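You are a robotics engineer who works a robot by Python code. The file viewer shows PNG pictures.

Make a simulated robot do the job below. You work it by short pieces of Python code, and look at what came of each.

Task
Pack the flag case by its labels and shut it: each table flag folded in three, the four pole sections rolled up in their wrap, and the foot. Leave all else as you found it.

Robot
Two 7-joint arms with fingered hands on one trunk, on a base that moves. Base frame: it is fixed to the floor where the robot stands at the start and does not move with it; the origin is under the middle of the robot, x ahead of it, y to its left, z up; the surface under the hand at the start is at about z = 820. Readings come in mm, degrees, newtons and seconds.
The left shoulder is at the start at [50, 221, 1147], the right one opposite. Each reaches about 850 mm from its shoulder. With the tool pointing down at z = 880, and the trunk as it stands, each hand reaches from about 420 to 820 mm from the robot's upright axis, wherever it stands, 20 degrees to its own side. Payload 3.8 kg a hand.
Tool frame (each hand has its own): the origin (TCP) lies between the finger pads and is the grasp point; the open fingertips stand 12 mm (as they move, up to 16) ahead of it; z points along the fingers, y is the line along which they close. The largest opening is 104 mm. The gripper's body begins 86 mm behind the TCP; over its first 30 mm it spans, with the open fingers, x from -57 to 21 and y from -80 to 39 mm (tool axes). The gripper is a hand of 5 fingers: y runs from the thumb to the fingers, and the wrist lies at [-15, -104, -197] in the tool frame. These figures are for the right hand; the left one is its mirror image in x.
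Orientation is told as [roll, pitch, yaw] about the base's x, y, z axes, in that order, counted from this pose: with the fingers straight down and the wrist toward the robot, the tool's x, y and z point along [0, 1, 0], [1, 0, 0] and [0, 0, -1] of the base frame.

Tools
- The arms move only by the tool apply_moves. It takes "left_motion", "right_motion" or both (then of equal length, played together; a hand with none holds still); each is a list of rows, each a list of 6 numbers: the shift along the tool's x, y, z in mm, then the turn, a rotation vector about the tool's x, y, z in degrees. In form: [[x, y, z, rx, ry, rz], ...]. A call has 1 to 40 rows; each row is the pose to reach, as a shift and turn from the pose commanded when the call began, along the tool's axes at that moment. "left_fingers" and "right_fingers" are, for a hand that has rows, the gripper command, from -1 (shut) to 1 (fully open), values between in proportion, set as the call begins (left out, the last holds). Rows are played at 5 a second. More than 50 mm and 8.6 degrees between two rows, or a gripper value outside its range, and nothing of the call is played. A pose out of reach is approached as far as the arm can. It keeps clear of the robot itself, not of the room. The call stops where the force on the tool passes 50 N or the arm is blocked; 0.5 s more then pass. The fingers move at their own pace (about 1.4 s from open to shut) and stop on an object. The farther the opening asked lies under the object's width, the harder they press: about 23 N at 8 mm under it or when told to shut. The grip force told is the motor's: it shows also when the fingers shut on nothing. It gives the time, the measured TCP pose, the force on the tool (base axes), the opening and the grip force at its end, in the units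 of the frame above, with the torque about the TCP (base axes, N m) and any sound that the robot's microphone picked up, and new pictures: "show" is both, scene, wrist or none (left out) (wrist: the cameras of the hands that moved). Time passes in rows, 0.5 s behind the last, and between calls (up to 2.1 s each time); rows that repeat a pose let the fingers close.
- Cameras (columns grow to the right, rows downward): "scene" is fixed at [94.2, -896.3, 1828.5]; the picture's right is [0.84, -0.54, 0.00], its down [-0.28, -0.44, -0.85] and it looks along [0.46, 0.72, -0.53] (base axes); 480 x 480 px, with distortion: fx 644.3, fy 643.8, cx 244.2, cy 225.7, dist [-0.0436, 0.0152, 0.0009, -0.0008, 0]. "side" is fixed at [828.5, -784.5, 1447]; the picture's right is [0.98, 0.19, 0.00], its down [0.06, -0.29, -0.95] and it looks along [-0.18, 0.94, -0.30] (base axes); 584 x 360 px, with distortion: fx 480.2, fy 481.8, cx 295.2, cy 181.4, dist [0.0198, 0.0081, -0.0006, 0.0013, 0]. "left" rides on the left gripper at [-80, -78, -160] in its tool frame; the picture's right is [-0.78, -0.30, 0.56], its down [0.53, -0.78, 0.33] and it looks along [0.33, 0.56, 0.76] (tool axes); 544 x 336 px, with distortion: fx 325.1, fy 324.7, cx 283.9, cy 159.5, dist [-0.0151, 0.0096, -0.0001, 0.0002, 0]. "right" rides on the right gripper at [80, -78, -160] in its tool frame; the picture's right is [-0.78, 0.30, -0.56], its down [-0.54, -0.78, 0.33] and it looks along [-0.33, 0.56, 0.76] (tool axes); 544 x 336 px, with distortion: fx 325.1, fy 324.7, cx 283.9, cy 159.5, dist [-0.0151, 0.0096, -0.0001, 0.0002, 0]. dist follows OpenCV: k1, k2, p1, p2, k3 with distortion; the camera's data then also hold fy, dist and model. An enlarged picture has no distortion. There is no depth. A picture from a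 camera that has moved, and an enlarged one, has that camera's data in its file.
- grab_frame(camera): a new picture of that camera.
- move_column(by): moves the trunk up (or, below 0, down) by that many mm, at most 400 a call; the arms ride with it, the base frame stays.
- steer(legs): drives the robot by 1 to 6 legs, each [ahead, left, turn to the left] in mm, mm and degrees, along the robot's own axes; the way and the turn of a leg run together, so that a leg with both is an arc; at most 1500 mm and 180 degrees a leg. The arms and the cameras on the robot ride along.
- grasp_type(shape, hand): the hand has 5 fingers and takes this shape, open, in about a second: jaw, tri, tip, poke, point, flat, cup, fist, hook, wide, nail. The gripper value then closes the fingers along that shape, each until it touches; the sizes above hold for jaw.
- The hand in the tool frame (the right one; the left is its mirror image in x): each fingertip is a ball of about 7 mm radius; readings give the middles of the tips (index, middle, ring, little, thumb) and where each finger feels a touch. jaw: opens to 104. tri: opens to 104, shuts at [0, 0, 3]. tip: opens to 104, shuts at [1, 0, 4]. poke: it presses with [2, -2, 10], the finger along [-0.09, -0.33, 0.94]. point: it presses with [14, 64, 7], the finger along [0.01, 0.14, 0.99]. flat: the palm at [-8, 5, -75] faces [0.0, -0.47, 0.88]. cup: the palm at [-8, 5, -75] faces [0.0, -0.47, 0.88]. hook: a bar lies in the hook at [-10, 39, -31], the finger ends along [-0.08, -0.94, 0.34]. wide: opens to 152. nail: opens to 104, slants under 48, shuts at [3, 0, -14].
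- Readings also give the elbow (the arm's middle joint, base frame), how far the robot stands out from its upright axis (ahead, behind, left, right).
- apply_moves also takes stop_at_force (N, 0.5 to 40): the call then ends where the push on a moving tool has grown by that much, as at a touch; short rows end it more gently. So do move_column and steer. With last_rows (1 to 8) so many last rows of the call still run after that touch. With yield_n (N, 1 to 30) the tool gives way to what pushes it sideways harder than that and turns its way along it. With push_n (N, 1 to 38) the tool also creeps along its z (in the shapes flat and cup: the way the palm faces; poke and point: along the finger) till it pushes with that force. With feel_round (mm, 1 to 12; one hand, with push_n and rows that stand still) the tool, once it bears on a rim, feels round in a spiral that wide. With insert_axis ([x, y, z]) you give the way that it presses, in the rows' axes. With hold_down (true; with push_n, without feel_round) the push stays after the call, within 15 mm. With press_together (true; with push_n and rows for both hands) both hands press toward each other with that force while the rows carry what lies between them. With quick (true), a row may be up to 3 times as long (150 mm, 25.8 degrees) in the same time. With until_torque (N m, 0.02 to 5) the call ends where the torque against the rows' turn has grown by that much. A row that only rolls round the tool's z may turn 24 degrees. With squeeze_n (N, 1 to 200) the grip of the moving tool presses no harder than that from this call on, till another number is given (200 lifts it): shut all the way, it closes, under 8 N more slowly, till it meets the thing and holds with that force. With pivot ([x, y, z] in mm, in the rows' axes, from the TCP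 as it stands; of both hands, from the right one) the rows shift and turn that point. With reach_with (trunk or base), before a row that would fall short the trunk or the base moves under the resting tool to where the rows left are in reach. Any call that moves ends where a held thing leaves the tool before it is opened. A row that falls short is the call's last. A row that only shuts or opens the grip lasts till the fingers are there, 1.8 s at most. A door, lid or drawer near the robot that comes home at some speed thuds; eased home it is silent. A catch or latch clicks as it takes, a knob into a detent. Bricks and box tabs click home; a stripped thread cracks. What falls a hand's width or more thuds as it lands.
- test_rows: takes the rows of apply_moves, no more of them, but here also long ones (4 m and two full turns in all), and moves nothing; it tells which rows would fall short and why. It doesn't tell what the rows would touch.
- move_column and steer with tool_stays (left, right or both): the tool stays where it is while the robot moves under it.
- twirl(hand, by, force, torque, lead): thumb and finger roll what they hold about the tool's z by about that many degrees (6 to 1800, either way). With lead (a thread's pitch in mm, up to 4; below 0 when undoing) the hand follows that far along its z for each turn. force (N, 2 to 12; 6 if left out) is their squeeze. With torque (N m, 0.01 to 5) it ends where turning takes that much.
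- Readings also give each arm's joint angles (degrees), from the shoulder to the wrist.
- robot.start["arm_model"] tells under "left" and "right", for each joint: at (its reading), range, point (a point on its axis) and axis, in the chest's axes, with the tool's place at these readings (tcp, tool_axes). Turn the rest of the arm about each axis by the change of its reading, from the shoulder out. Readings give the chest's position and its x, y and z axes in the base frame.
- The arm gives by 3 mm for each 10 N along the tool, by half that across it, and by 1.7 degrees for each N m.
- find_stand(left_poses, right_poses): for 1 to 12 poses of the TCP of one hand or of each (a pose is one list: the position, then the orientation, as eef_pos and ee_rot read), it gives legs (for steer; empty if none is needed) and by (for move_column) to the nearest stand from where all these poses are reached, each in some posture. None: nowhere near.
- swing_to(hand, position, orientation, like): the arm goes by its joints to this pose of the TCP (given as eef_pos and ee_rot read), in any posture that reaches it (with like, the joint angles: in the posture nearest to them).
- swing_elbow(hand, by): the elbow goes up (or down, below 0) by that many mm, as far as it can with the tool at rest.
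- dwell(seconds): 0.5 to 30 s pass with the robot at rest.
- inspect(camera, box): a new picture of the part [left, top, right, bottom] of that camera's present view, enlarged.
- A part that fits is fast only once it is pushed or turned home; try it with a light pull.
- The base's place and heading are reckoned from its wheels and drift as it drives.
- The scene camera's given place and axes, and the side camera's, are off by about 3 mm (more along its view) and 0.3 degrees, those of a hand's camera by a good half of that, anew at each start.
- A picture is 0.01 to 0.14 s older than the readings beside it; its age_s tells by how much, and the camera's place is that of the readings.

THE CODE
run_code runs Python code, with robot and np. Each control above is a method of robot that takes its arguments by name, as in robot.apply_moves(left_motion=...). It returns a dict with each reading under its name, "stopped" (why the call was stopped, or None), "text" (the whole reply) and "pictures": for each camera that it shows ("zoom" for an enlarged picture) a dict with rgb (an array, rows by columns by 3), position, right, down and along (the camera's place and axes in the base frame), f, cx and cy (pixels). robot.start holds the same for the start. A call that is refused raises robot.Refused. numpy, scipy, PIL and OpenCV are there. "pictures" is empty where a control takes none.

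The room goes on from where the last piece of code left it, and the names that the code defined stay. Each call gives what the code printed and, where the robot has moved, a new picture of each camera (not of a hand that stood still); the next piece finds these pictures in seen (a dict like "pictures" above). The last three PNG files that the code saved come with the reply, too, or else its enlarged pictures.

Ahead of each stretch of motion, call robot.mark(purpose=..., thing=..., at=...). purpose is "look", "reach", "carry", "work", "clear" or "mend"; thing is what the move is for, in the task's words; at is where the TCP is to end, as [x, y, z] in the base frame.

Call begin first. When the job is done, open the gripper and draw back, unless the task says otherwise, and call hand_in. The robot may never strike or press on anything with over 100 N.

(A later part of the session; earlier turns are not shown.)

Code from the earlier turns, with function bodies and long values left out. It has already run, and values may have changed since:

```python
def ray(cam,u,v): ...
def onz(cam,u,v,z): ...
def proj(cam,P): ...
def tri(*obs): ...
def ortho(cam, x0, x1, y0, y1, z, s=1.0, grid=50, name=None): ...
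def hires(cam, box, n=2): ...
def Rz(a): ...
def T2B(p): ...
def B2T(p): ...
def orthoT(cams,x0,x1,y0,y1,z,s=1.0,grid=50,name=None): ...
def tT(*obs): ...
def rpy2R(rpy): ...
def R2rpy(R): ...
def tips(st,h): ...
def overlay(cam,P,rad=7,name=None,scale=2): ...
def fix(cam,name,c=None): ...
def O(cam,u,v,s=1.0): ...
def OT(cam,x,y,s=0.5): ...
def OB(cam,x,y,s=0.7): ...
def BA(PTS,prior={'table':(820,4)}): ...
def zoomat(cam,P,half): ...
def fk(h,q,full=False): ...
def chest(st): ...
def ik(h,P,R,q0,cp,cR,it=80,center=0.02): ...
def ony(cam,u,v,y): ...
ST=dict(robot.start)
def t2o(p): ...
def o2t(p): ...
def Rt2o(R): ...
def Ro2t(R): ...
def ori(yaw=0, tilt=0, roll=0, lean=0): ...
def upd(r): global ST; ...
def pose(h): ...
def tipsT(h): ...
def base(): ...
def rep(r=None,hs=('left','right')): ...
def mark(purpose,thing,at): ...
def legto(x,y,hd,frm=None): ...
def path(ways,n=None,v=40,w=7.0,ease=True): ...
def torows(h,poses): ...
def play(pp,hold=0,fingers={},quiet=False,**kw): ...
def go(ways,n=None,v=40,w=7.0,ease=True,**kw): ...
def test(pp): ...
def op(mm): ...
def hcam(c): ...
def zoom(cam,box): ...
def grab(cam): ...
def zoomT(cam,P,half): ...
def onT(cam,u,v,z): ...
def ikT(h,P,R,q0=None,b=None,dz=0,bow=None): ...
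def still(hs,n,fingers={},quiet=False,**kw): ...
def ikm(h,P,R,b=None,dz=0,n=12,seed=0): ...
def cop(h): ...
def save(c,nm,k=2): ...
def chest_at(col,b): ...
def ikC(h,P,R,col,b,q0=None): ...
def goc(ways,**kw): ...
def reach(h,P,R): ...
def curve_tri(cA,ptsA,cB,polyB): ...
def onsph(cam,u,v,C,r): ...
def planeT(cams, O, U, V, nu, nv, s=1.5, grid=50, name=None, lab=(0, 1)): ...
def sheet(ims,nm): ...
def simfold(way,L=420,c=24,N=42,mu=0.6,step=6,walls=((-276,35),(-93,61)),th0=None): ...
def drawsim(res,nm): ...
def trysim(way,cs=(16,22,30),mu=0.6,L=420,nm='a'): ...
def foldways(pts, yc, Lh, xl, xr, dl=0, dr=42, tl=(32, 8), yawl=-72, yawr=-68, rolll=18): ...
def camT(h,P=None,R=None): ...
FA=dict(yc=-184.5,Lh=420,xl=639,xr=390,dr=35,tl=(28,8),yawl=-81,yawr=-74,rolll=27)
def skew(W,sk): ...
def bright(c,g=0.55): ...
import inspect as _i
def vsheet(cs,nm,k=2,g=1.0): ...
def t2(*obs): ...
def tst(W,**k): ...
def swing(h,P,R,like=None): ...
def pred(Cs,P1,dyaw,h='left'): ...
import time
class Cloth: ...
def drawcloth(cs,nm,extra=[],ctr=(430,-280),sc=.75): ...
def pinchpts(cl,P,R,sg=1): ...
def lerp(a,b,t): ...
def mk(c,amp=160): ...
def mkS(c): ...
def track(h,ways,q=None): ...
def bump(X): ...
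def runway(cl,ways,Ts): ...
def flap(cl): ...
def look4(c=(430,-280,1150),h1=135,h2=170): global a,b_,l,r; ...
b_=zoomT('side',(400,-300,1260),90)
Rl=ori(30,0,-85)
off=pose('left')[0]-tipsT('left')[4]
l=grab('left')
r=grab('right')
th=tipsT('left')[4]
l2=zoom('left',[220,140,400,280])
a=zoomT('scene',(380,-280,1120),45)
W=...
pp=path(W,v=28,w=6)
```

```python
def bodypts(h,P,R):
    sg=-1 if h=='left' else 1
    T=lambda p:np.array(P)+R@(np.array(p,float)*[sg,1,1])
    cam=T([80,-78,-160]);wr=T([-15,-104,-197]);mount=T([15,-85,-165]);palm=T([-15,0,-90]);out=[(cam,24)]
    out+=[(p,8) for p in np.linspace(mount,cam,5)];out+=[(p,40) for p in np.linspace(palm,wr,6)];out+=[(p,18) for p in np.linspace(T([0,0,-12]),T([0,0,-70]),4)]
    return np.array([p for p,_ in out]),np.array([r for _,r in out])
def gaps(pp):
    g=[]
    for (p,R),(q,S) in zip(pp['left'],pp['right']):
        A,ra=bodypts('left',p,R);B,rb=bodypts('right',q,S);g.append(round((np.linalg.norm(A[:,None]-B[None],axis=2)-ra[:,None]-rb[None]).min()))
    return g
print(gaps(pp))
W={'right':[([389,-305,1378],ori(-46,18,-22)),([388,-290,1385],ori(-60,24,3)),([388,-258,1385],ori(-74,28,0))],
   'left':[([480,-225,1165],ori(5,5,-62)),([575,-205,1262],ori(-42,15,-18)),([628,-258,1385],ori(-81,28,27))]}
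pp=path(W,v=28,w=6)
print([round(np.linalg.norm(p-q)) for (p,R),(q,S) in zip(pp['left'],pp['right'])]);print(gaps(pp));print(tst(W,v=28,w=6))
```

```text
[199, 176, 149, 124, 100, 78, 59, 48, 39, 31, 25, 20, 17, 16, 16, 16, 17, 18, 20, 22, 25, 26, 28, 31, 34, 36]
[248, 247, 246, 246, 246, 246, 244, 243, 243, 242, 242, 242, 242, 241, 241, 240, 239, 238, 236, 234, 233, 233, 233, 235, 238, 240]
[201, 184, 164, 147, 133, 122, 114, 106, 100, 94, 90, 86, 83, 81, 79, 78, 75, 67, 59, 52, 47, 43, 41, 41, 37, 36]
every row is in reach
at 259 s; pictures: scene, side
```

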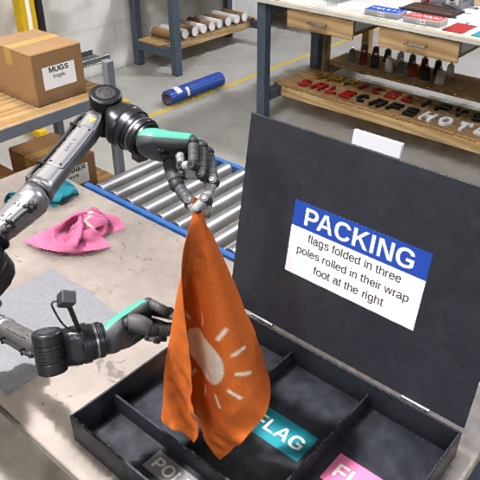

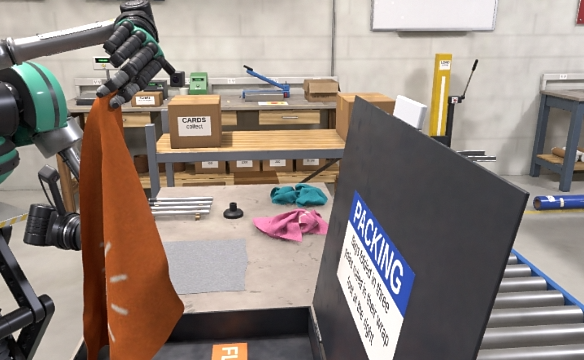

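```python
W['left'][0]=([476,-228,1175],W['left'][0][1]);W['left'][1]=([572,-208,1268],W['left'][1][1])
mark('mend','orange flag',[628,-258,1385])
r_=goc(W,v=28,w=6,hold=4)
print(ST['right_fingertips'],ST['left_fingertips'])
look4((510,-258,1180),150,185)
```

```text
| left_mean force: [-0.61, -0.21, 0.11]
  | right_mean force: [0.48, 0.2, -0.07]
  | left joints allow a turn about the tool's z of: [20.0, -100.0]
  | right joints allow a turn about the tool's z of: [30.0, -140.0]
right P [ 388.7 -257.1 1384.5] rpy [  0.3 -27.9 -74. ] F [1.4, -0.7, -0.3] w 0.0 g 12.2 q [124, -5, -91, 64, 54, -112, 89]
left P [ 628.2 -258.1 1384.4] rpy [ 26.5 -28.2 -80.6] F [-1.4, -1.0, 0.4] w 0.0 g 11.8 q [97, 24, -53, 52, 68, -54, -26]
base [-72.7  33.7 -34.9] chest [ -89.7   44.3 1283.5] bow 1.7 t 265.4
[[9.2, 6.3, 5.1], [-11.5, -2.3, 3.6], [-24.8, -3.7, -65.2], [-36.2, -5.0, -70.0], [2.9, -4.9, 2.6]] [[-8.9, -1.5, 1.9], [9.1, 3.1, 5.8], [25.2, -3.8, -65.9], [37.3, -4.9, -71.1], [4.3, -8.2, 4.4]]
Traceback (most recent call last):
  File "code118", line 7, in look4
    b_=zoomT('side',c,h2); save(bright(b_,.85),'b')
  File "code14", line 73, in zoomT
    def zoomT(cam,P,half): return zoomat(cam,T2B(P),half)
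                                  ~~~~~~^^^^^^^^^^^^^^^^^
  File "code11", line 11, in zoomat
    return zoom(cam,[l,t,int(l+2*hx),int(t+2*half)])
  File "code14", line 70, in zoom
    c=fix(robot.inspect(camera=cam,box=[int(b) for b in box])['pictures']['zoom'],cam);return hcam(c) if cam in('left','right') else c
          ~~~~~~~~~~~~~^^^^^^^^^^^^^^^^^^^^^^^^^^^^^^^^^^^^^^
Refused: -16 is not a number from 0 to 584
at 266 s; pictures: scene, right, left, side, a.png
```

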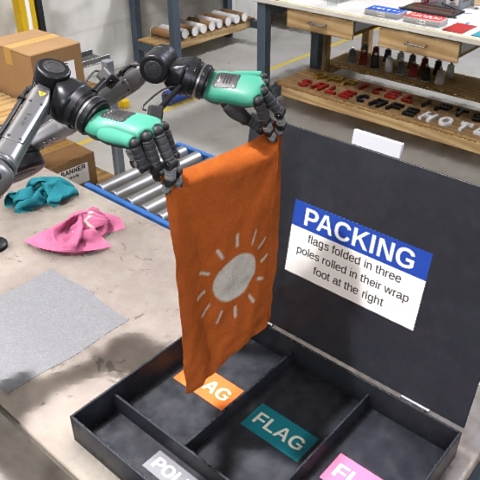

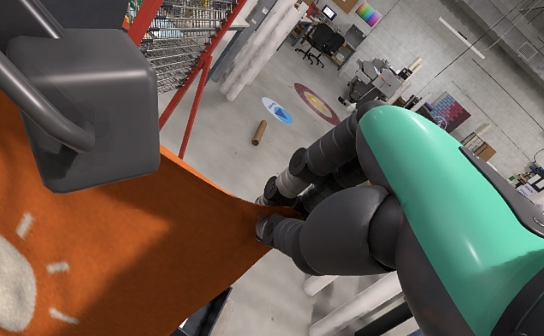

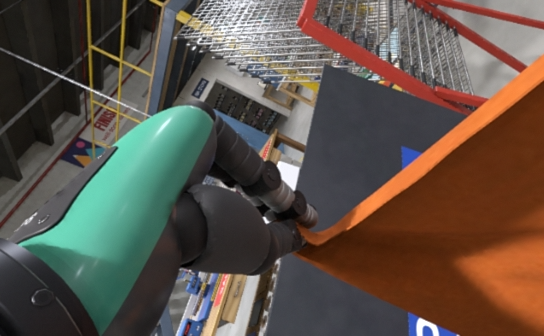

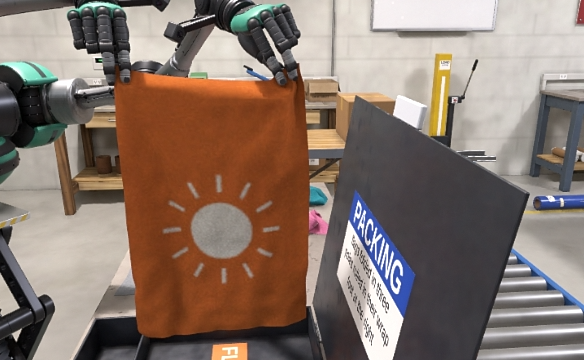

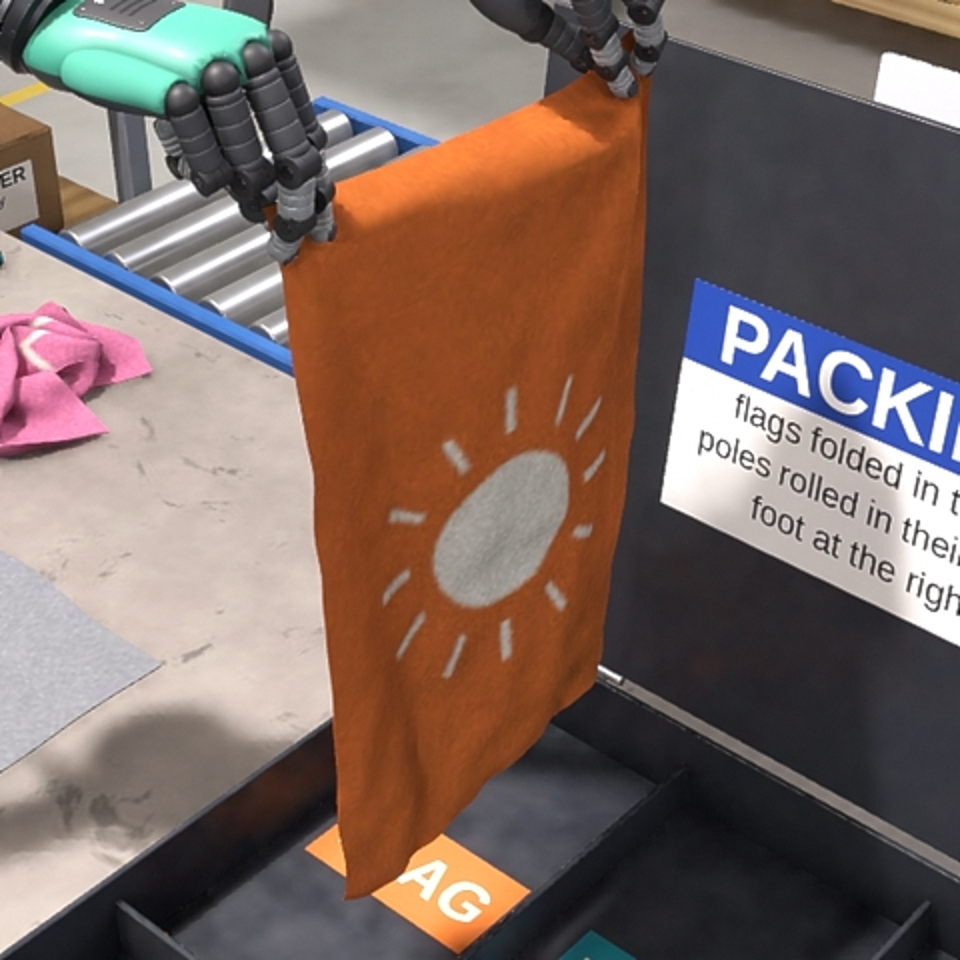

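```python
def look4(c=(430,-280,1150),h1=135,h2=170):
    global a,b_,l,r
    a=zoomT('scene',c,h1); save(a,'a')
    b_=zoomT('side',c,min(h2,178)); save(bright(b_,.85),'b')
    l=grab('left'); r=grab('right'); vsheet([l,r],'c',g=.8)
a=zoomT('scene',(510,-258,1180),150); save(a,'a')
b_=zoomT('side',(510,-258,1180),160); save(bright(b_,.85),'b')
save(bright(zoomT('side',(630,-258,1380),30),.8),'c')
```

```text
at 266 s; pictures: a.png, b.png, c.png
```

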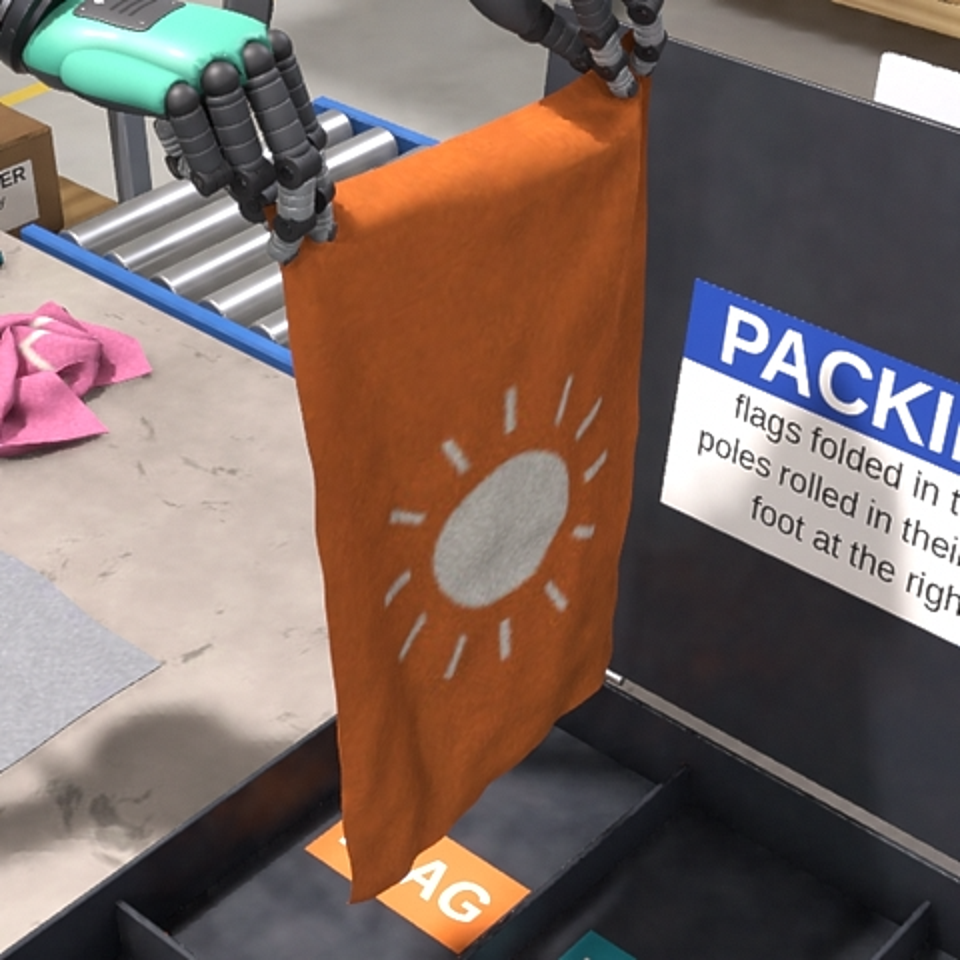

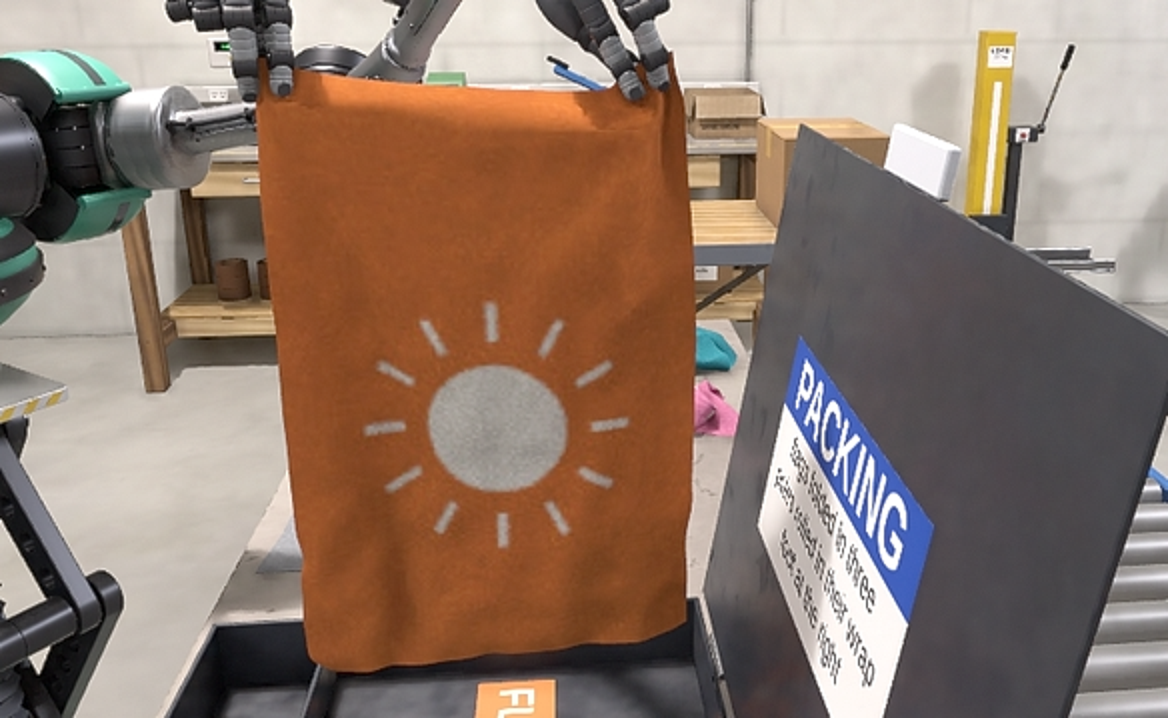

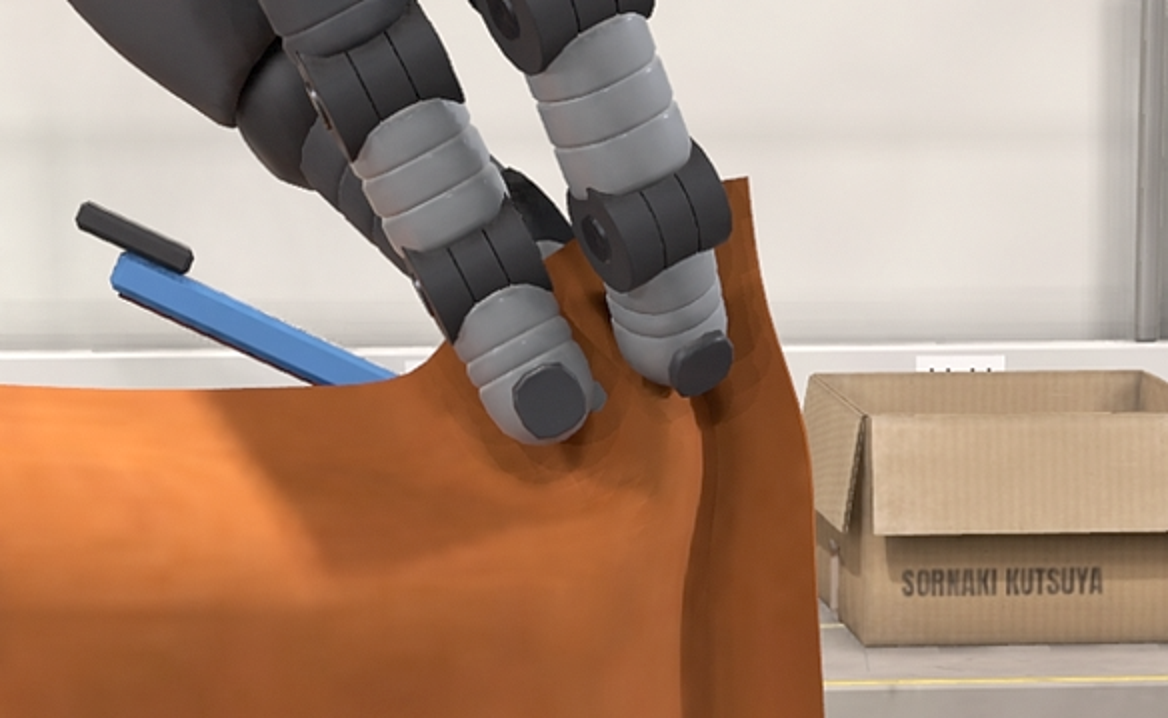

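```python
print('near bottom',t2((a,352,903),(b_,318,665)),t2((a,352,903),(b_,325,668)))
print('far bottom',t2((a,612,660),(b_,687,622)),t2((a,605,683),(b_,660,635)))
print('sun',t2((a,502,528),(b_,498,428)))
for o in curve_tri(b_,[(350,671),(400,666),(450,659),(500,652),(560,646),(620,642),(660,634),(686,622)],a,[(352,903),(375,897),(405,870),(450,825),(500,777),(555,722),(605,683),(612,660)]): print(o)
for o in curve_tri(b_,[(262,150),(275,330),(290,480),(302,600),(308,650)],a,[(283,265),(300,400),(315,500),(330,620),(340,780),(352,903)]): print('near',o)
for o in curve_tri(b_,[(688,150),(693,330),(691,480),(686,600)],a,[(649,85),(643,250),(635,420),(620,550),(612,660)]): print('far',o)
print(FA)
```

```text
near bottom (array([ 384.8, -269.6,  961.7]), [0.4, 0.4]) (array([ 388.5, -265.5,  955.9]), [0.3, 0.3])
far bottom (array([ 661.6, -231.4,  949.9]), [6.2, 6.2]) (array([ 639.6, -243.6,  949.1]), [4.5, 4.5])
sun (array([ 524.3, -259.7, 1141.3]), [0.3, 0.3])
(array([ 408., -271.,  955.]), 0.1)
(array([ 444., -268.,  955.]), 0.0)
(array([ 481., -264.,  957.]), 0.0)
(array([ 518., -262.,  958.]), 0.2)
(array([ 563., -255.,  956.]), 0.2)
(array([ 609., -253.,  956.]), 0.1)
(array([ 641., -246.,  957.]), 0.0)
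(array([ 661., -232.,  951.]), 6.0)
near (array([ 382., -257., 1341.]), 0.1)
near (array([ 380., -269., 1222.]), 0.1)
near (array([ 380., -272., 1113.]), 0.4)
near (array([ 380., -274., 1019.]), 0.4)
near (array([ 380., -275.,  978.]), 0.3)
far (array([ 661., -248., 1336.]), 0.1)
far (array([ 665., -243., 1205.]), 0.6)
far (array([ 666., -237., 1084.]), 0.3)
far (array([ 663., -232.,  977.]), 0.0)
{'yc': -184.5, 'Lh': 420, 'xl': 637, 'xr': 388.5, 'dr': 38, 'tl': (28, 8), 'yawl': -81, 'yawr': -74, 'rolll': 27}
at 266 s; pictures: none, as the robot has not moved
```

```python
old=[(-258,432),(-259,421),(-231,412),(-199,394),(-173,367),(-128,317),(-120,299),(-122,285),(-134,262),(-178,217),(-223,171),(-239,141),(-229,118),(-186,90),(-150,69),(-130,56)]
t0=time.time();trysim(old,cs=(14,18,24),L=420,nm='a');print(time.time()-t0)
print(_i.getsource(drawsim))
for k in ('pts','PTS','pts1','pts2','pts3','PT'):
    if k in globals(): print(k,globals()[k])
```

```text
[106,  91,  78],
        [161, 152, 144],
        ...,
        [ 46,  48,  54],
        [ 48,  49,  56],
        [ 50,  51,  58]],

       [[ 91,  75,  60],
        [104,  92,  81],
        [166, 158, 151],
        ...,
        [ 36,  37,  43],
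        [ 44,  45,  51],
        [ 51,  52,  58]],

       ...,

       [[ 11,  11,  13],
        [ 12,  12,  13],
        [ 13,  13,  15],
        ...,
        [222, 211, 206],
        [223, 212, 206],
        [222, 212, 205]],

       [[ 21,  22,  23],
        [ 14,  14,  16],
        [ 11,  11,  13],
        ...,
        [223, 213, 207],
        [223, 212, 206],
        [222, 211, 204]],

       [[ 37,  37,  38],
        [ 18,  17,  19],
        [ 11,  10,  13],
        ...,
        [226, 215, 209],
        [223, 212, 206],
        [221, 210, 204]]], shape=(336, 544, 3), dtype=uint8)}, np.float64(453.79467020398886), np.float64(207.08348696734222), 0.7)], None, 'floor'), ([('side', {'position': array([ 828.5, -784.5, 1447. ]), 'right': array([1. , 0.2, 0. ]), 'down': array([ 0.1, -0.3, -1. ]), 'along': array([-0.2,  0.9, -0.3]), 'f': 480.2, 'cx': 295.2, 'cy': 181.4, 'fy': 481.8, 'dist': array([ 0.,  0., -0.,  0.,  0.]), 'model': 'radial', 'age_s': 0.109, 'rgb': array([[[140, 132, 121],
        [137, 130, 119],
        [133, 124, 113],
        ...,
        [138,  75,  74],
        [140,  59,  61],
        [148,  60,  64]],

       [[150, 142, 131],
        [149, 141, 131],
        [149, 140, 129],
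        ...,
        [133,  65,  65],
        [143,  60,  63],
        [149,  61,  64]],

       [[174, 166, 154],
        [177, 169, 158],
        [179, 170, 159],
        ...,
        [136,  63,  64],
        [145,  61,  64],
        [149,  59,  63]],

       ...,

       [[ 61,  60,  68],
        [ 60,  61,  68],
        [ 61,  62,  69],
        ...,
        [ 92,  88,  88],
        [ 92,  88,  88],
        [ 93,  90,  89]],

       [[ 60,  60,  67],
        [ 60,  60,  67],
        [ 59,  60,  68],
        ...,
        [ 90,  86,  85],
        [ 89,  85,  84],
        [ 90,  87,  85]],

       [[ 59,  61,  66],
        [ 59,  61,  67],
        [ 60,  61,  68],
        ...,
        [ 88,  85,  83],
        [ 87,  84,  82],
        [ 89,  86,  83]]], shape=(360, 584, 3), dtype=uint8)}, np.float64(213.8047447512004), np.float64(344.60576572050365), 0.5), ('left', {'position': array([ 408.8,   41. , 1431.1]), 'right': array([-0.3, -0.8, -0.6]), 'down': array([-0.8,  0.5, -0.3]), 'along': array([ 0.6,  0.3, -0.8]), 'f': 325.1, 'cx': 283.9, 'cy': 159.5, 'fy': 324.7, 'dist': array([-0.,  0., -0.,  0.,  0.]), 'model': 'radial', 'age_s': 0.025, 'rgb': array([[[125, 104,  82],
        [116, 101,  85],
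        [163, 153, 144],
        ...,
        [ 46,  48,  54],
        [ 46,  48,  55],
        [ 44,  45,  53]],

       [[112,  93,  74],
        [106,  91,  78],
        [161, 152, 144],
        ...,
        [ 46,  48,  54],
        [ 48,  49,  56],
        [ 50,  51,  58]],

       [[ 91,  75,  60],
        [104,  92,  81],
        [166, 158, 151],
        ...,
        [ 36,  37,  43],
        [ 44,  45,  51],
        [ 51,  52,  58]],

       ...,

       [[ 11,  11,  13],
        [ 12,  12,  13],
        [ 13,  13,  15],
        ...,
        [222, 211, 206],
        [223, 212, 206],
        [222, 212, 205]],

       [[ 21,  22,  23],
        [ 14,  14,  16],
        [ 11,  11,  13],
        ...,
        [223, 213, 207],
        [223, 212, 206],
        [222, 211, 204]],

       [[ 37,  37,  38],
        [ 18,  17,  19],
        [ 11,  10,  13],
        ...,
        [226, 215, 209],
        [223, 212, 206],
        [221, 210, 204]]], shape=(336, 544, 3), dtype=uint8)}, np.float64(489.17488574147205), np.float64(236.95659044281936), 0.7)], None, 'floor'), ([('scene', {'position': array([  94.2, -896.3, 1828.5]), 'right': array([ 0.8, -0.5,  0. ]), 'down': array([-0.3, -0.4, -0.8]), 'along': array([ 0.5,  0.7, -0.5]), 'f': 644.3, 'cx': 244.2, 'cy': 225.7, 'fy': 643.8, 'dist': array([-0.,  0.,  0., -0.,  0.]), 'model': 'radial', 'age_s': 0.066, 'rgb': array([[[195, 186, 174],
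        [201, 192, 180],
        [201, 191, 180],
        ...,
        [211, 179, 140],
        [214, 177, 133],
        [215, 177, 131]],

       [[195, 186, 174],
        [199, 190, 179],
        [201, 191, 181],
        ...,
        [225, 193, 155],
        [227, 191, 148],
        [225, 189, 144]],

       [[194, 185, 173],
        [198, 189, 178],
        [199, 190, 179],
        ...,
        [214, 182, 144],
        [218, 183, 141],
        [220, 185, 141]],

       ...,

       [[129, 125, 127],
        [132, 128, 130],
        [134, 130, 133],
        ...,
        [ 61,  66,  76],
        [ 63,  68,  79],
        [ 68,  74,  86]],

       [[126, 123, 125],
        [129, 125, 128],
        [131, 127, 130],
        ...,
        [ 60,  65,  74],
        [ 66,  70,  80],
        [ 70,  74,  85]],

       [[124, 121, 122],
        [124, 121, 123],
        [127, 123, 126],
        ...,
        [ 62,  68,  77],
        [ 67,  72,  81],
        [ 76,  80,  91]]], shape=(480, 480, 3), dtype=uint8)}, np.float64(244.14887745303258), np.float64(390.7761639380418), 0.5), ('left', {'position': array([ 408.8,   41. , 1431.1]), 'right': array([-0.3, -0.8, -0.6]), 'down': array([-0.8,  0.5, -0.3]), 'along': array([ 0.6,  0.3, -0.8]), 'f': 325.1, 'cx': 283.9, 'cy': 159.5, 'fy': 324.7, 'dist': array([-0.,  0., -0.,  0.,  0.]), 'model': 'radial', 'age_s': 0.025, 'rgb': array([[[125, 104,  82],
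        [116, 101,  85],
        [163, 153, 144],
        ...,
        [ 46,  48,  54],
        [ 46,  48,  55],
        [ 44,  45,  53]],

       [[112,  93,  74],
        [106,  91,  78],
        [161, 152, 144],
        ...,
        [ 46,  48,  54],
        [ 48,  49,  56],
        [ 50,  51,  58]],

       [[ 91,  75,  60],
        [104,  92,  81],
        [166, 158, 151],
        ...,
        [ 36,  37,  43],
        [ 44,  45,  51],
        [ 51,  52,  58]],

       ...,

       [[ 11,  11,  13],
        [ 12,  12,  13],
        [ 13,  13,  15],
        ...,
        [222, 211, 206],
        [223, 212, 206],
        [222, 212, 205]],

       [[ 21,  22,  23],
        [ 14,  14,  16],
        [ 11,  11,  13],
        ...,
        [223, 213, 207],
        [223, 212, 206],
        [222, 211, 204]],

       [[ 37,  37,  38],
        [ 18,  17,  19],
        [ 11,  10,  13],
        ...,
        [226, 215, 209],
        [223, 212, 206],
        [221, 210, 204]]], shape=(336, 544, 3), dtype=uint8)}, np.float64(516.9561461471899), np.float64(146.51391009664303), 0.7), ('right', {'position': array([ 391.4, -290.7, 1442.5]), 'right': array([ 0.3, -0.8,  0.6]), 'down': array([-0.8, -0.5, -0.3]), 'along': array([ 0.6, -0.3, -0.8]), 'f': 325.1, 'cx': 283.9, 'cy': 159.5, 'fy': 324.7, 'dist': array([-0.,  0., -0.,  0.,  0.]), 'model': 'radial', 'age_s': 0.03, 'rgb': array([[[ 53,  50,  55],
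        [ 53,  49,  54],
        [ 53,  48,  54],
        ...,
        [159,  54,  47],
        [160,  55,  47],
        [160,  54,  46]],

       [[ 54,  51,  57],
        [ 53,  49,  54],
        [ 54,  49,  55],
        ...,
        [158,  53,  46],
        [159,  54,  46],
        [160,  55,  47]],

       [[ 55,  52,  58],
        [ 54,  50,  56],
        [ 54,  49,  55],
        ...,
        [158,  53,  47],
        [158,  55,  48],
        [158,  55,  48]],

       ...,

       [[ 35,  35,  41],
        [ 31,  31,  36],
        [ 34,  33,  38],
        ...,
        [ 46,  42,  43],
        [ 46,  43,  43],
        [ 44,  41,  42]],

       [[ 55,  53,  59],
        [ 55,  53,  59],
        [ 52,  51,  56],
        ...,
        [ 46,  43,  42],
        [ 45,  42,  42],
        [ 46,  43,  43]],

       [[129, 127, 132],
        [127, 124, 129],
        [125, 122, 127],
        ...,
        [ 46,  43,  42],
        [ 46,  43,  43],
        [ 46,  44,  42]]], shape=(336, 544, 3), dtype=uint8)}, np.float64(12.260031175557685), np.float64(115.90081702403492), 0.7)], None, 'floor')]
at 266 s; pictures: a.png
```

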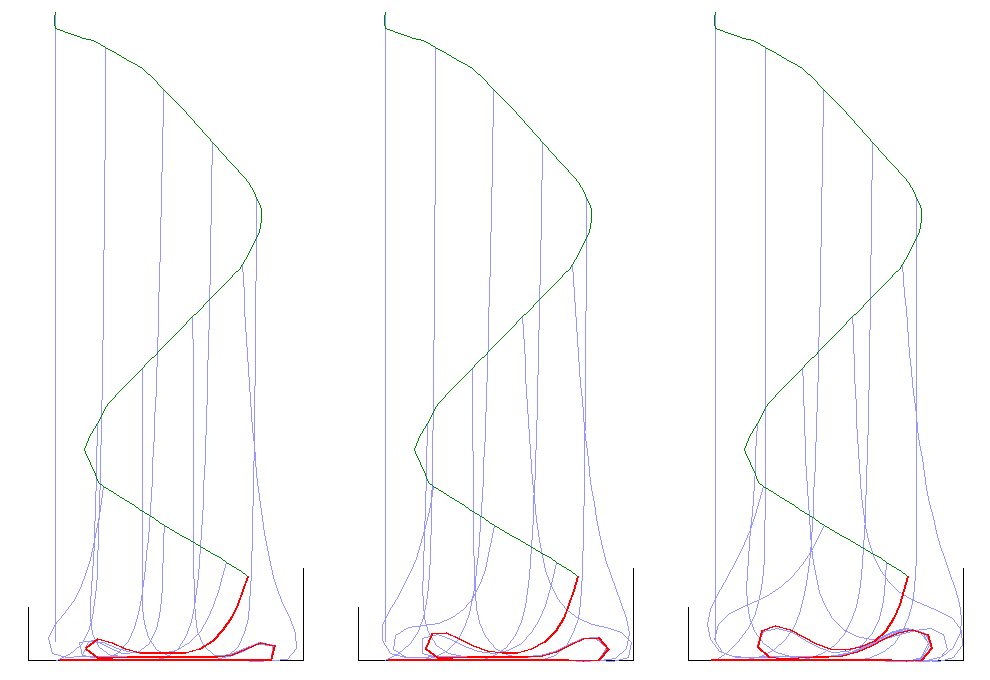

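```python
new=[(-262,440),(-263,429),(-236,420),(-204,402),(-178,375),(-136,328),(-128,309),(-130,294),(-142,270),(-188,223),(-234,174),(-251,143),(-243,118),(-205,82),(-170,48),(-146,26)]
trysim(new,cs=(14,18,22),L=428,nm='a')
for yl,yr in ((-81,-74),(-88,-84),(-90,-90)):
    Wt={'left':[([631,-262,1385],ori(yl,28,27))],'right':[([388,-262,1385],ori(yr,28,0))]}
    print(yl,yr,gaps({h:Wt[h] for h in Wt}),ikC('left',[631,-262,1268],ori(yl,28,27),-20,base())[:3],ikC('right',[388,-262,1268],ori(yr,28,0),-20,base())[:3])
    print('   low',ikC('left',[631,-146,854],ori(yl,3,27),-20,base(),[70,25,-40,58,60,-70,-24])[:3],ikC('right',[388,-146,854],ori(yr,3,0),-20,base(),[96,-2,-95,75,55,-100,115])[:3])
```

```text
end [-259.3   -0.2] turns [(305, [-259.0, 12.0]), (142, [-117.0, -0.0])]
end [-260.9   -0.2] turns [(305, [-258.0, 12.0]), (152, [-116.0, 10.0])]
end [-262.9   -0.2] turns [(305, [-254.0, 11.0]), (152, [-114.0, 8.0])]
-81 -74 [39] ([107, 27, -51, 59, 66, -60, -21], 0.0, 0.0) ([147, -5, -102, 66, 73, -109, 92], 0.0, 0.0)
   low ([57, 43, -42, 85, 50, -54, -27], 0.0, 0.0) ([101, -10, -104, 79, 63, -101, 128], 0.0, 0.0)
-88 -84 [20] ([107, 25, -47, 54, 74, -61, -33], 0.0, 0.0) ([147, -13, -106, 54, 75, -114, 92], 0.0, 0.0)
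   low ([57, 43, -40, 83, 58, -54, -39], 0.0, 0.0) ([101, -14, -105, 72, 68, -104, 134], 0.0, 0.0)
-90 -90 [9] ([107, 25, -46, 52, 76, -62, -36], 0.0, 0.0) ([147, -19, -111, 44, 79, -115, 91], 3.6, 0.9)
   low ([56, 43, -40, 82, 60, -54, -42], 0.0, 0.0) ([101, -17, -106, 67, 71, -106, 137], 0.0, 0.0)
at 266 s; pictures: a.png
```

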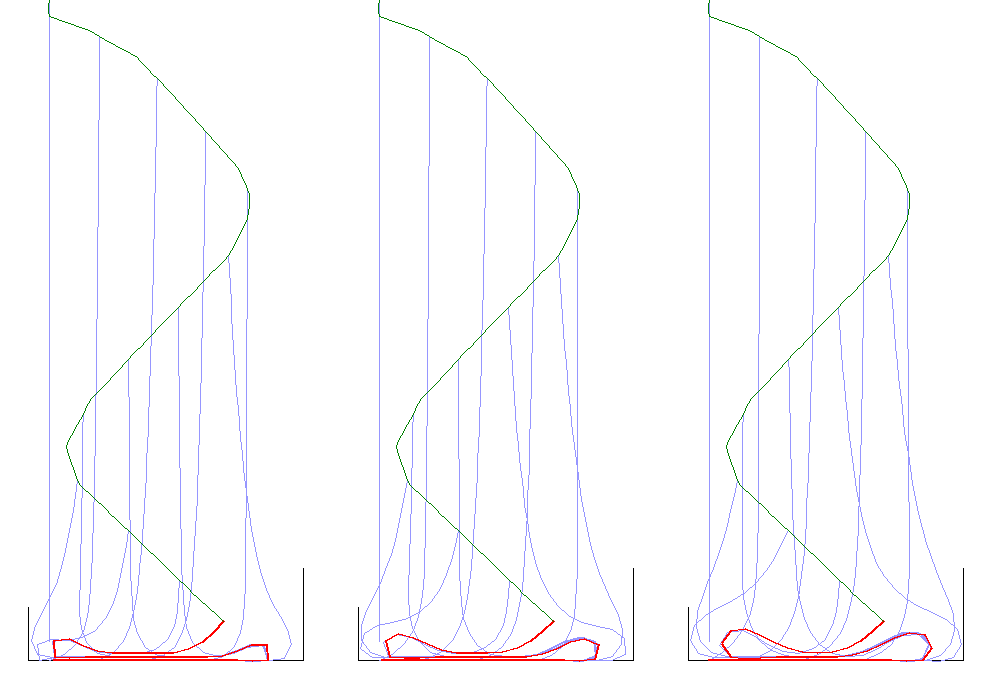

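```python
mark('work','orange flag',[631,-256,1272])
r_=goc({'left':[([631,-259,1384],ori(-86,26,27))],'right':[([388,-253,1384],ori(-81,26,0))]},hold=1,quiet=True)
r_=upd(robot.move_column(by=-112)); rep(r_)
r_=still(['left','right'],6)
a=zoomT('scene',(520,-250,880),85); save(a,'a')
b_=zoomT('side',(520,-258,1000),120); save(bright(b_,.85),'b')
```

```text
left P [ 631.3 -258.3 1274.4] rpy [ 27.  -25.9 -86. ] F [-1.4, 0.2, -0.2] w 0.0 g 12.0 q [94, 17, -26, 56, 53, -68, -36]
right P [ 386.9 -253.3 1275.3] rpy [ -0.1 -25.9 -81. ] F [1.6, 0.4, -0.1] w 0.0 g 12.2 q [137, -9, -99, 60, 68, -115, 94]
base [-72.6  33.5 -34.9] chest [ -68.1   29.6 1170.2] bow 7.0 t 269.7
  | left_mean force: [-1.53, -0.3, -0.06]
  | right_mean force: [1.55, 0.33, -0.31]
  | left joints allow a turn about the tool's z of: [20.0, -100.0]
  | right joints allow a turn about the tool's z of: [20.0, -150.0]
left P [ 630.7 -258.7 1271.8] rpy [ 26.9 -25.9 -85.9] F [-1.4, 0.0, -0.1] w 0.0 g 11.6 q [94, 17, -26, 56, 53, -68, -36]
right P [ 387.3 -254.2 1274.2] rpy [ -0.1 -25.8 -80.9] F [2.2, 0.7, -0.2] w 0.0 g 11.8 q [137, -9, -99, 60, 68, -115, 94]
base [-72.7  33.7 -34.9] chest [ -67.8   29.5 1170.4] bow 7.0 t 271.0
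at 271 s; pictures: scene, right, left, side, a.png, b.png
```

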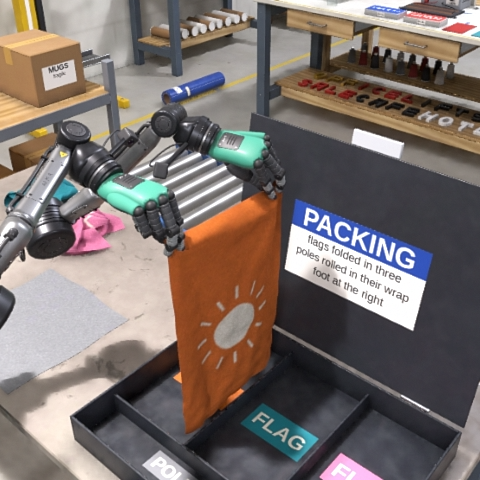

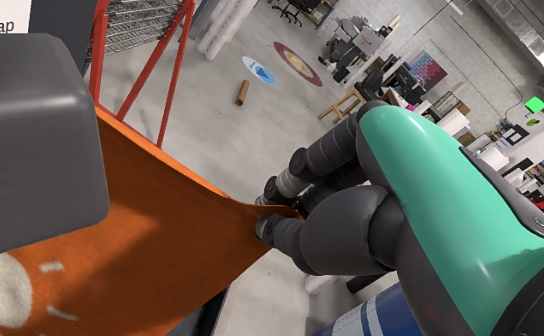

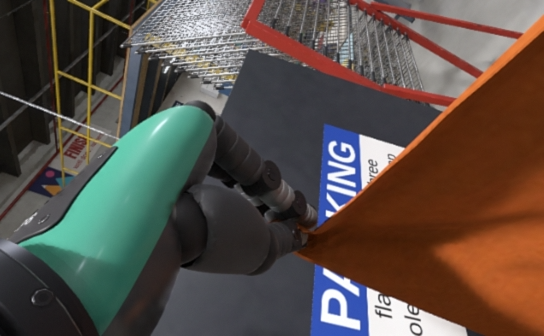

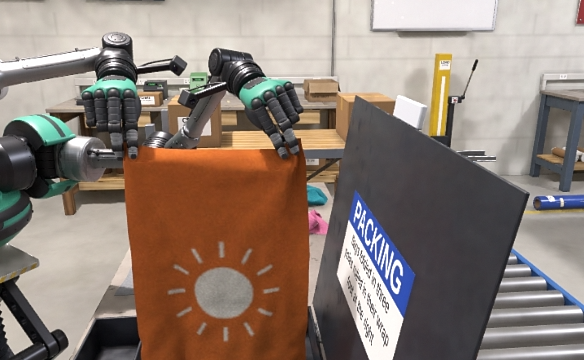

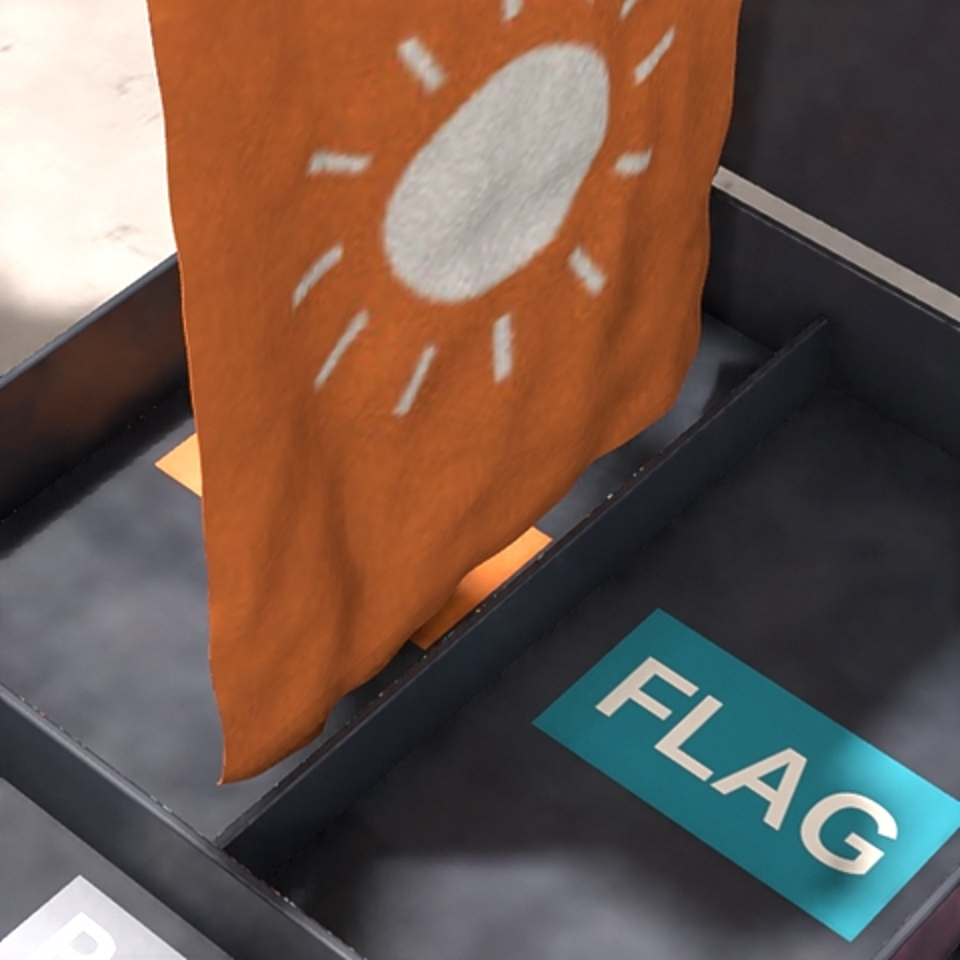

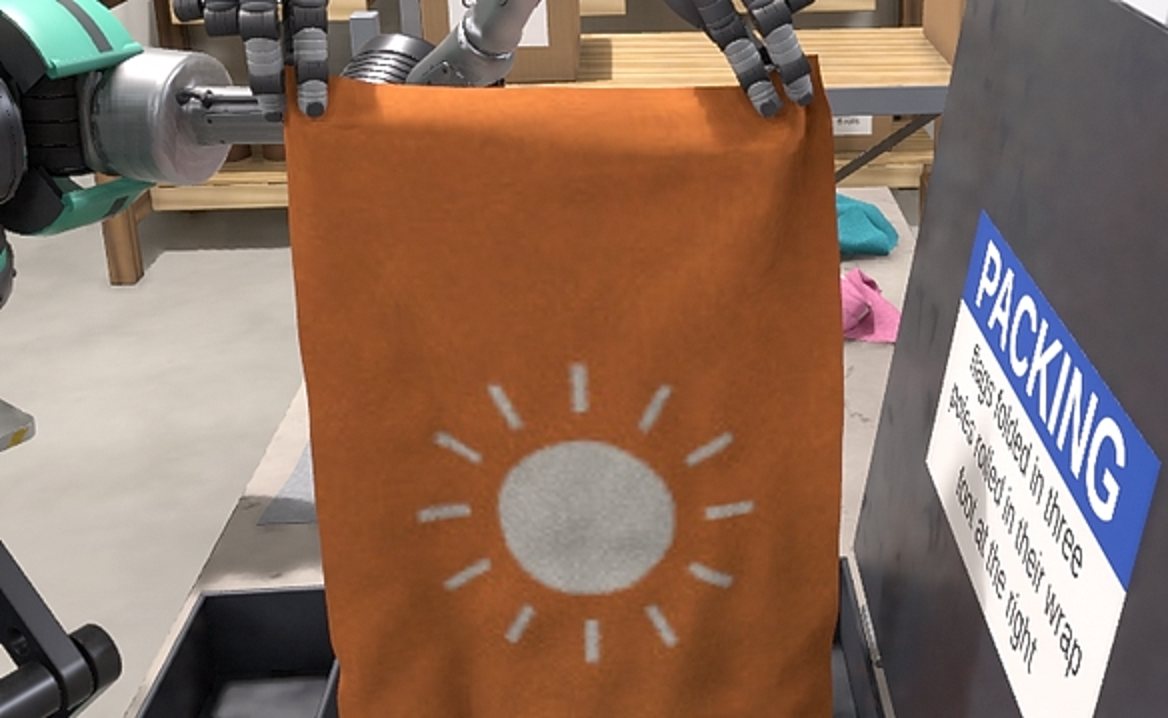

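```python
for uv in ((220,783),(300,752),(345,695),(410,640),(465,575),(540,522),(595,460),(670,410),(695,355)):
    print(onT(a,uv[0]/2,uv[1]/2,845).round())
def fw(pts,yc,Lh,xl,xr,dl=0,dr=0,sk=None,yaw0=(-86,-81),yaw1=(-82,-77),tl=(26,3),rolll=27):
    # pts for a 428 long sheet and a compartment centred on -184.5
    W={'left':[],'right':[]}
    for i,(y,H) in enumerate(pts):
        t=np.interp(H,[40,420],tl[::-1]);u=np.interp(H,[140,400],[1,0]);s=0 if sk is None else sk[i]
        W['left'].append(([xl,y+yc+184.5-s/2,828+H+Lh-428+dl],ori(yaw0[0]+u*(yaw1[0]-yaw0[0]),t,rolll)))
        W['right'].append(([xr,y+yc+184.5+s/2,828+H+Lh-428+dr],ori(yaw0[1]+u*(yaw1[1]-yaw0[1]),t,0)))
    return W
Wf=fw(new,-184.5,428,630,389)
print(tst(Wf,v=20,w=5));pp=path(Wf,v=20,w=5);print(len(pp['left']),gaps(pp))
```

```text
[ 384. -253.  845.]
[ 412. -264.  845.]
[ 440. -259.  845.]
[ 473. -259.  845.]
[ 508. -253.  845.]
[ 545. -256.  845.]
[ 582. -251.  845.]
[ 620. -255.  845.]
[ 650. -244.  845.]
every row is in reach
31 [26, 25, 25, 25, 25, 25, 25, 26, 26, 26, 26, 26, 27, 27, 27, 27, 27, 27, 28, 28, 28, 28, 27, 27, 26, 26, 25, 25, 25, 24, 24]
at 271 s; pictures: scene, side
```

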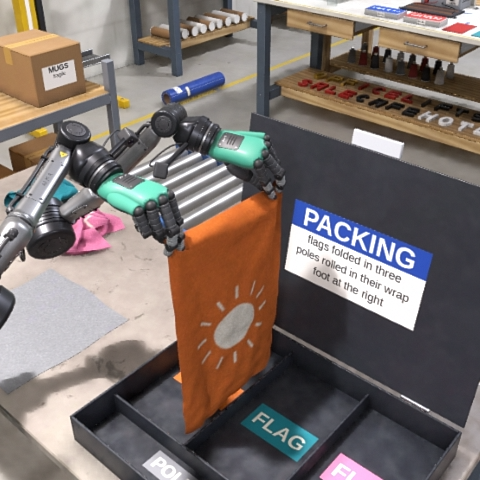

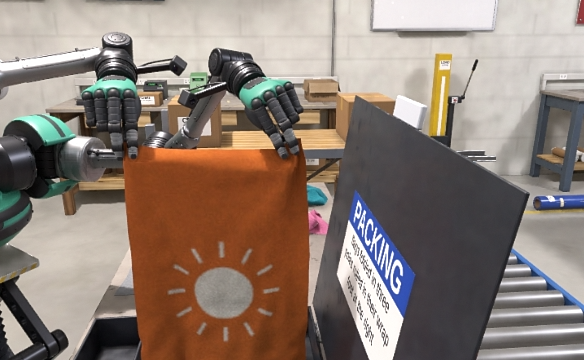

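```python
sk=[9,9,8,7,6,4,3,2,1,0,0,0,0,0,0,0]
Wf=fw(new,-184.5,428,630,389,sk=sk)
sub=lambda W,i,j:{h:W[h][i:j] for h in W}
mark('work','orange flag',Wf['left'][9][0])
r_=goc(sub(Wf,0,10),v=15,w=5,hold=1)
a=zoomT('scene',(520,-190,870),85); save(a,'a')
l=grab('left'); r=grab('right'); vsheet([l,r],'b',g=.8)
```

```text
| left joints allow a turn about the tool's z of: [70.0, -90.0]
  | right joints allow a turn about the tool's z of: [30.0, -200.0]
left P [ 632.2 -187.3 1050.8] rpy [ 27.3 -14.3 -83.5] F [-0.5, 0.0, 0.4] w 0.0 g 11.9 q [63, 31, -26, 82, 50, -65, -34]
right P [ 389.8 -188.9 1050.2] rpy [ -0.1 -14.3 -78.6] F [0.2, -0.5, 0.6] w 0.0 g 12.1 q [115, -9, -100, 76, 68, -112, 120]
base [-72.7  33.7 -34.9] chest [ -67.    29.5 1170.2] bow 6.9 t 276.2
at 276 s; pictures: scene, right, left, side, a.png, b.png
```

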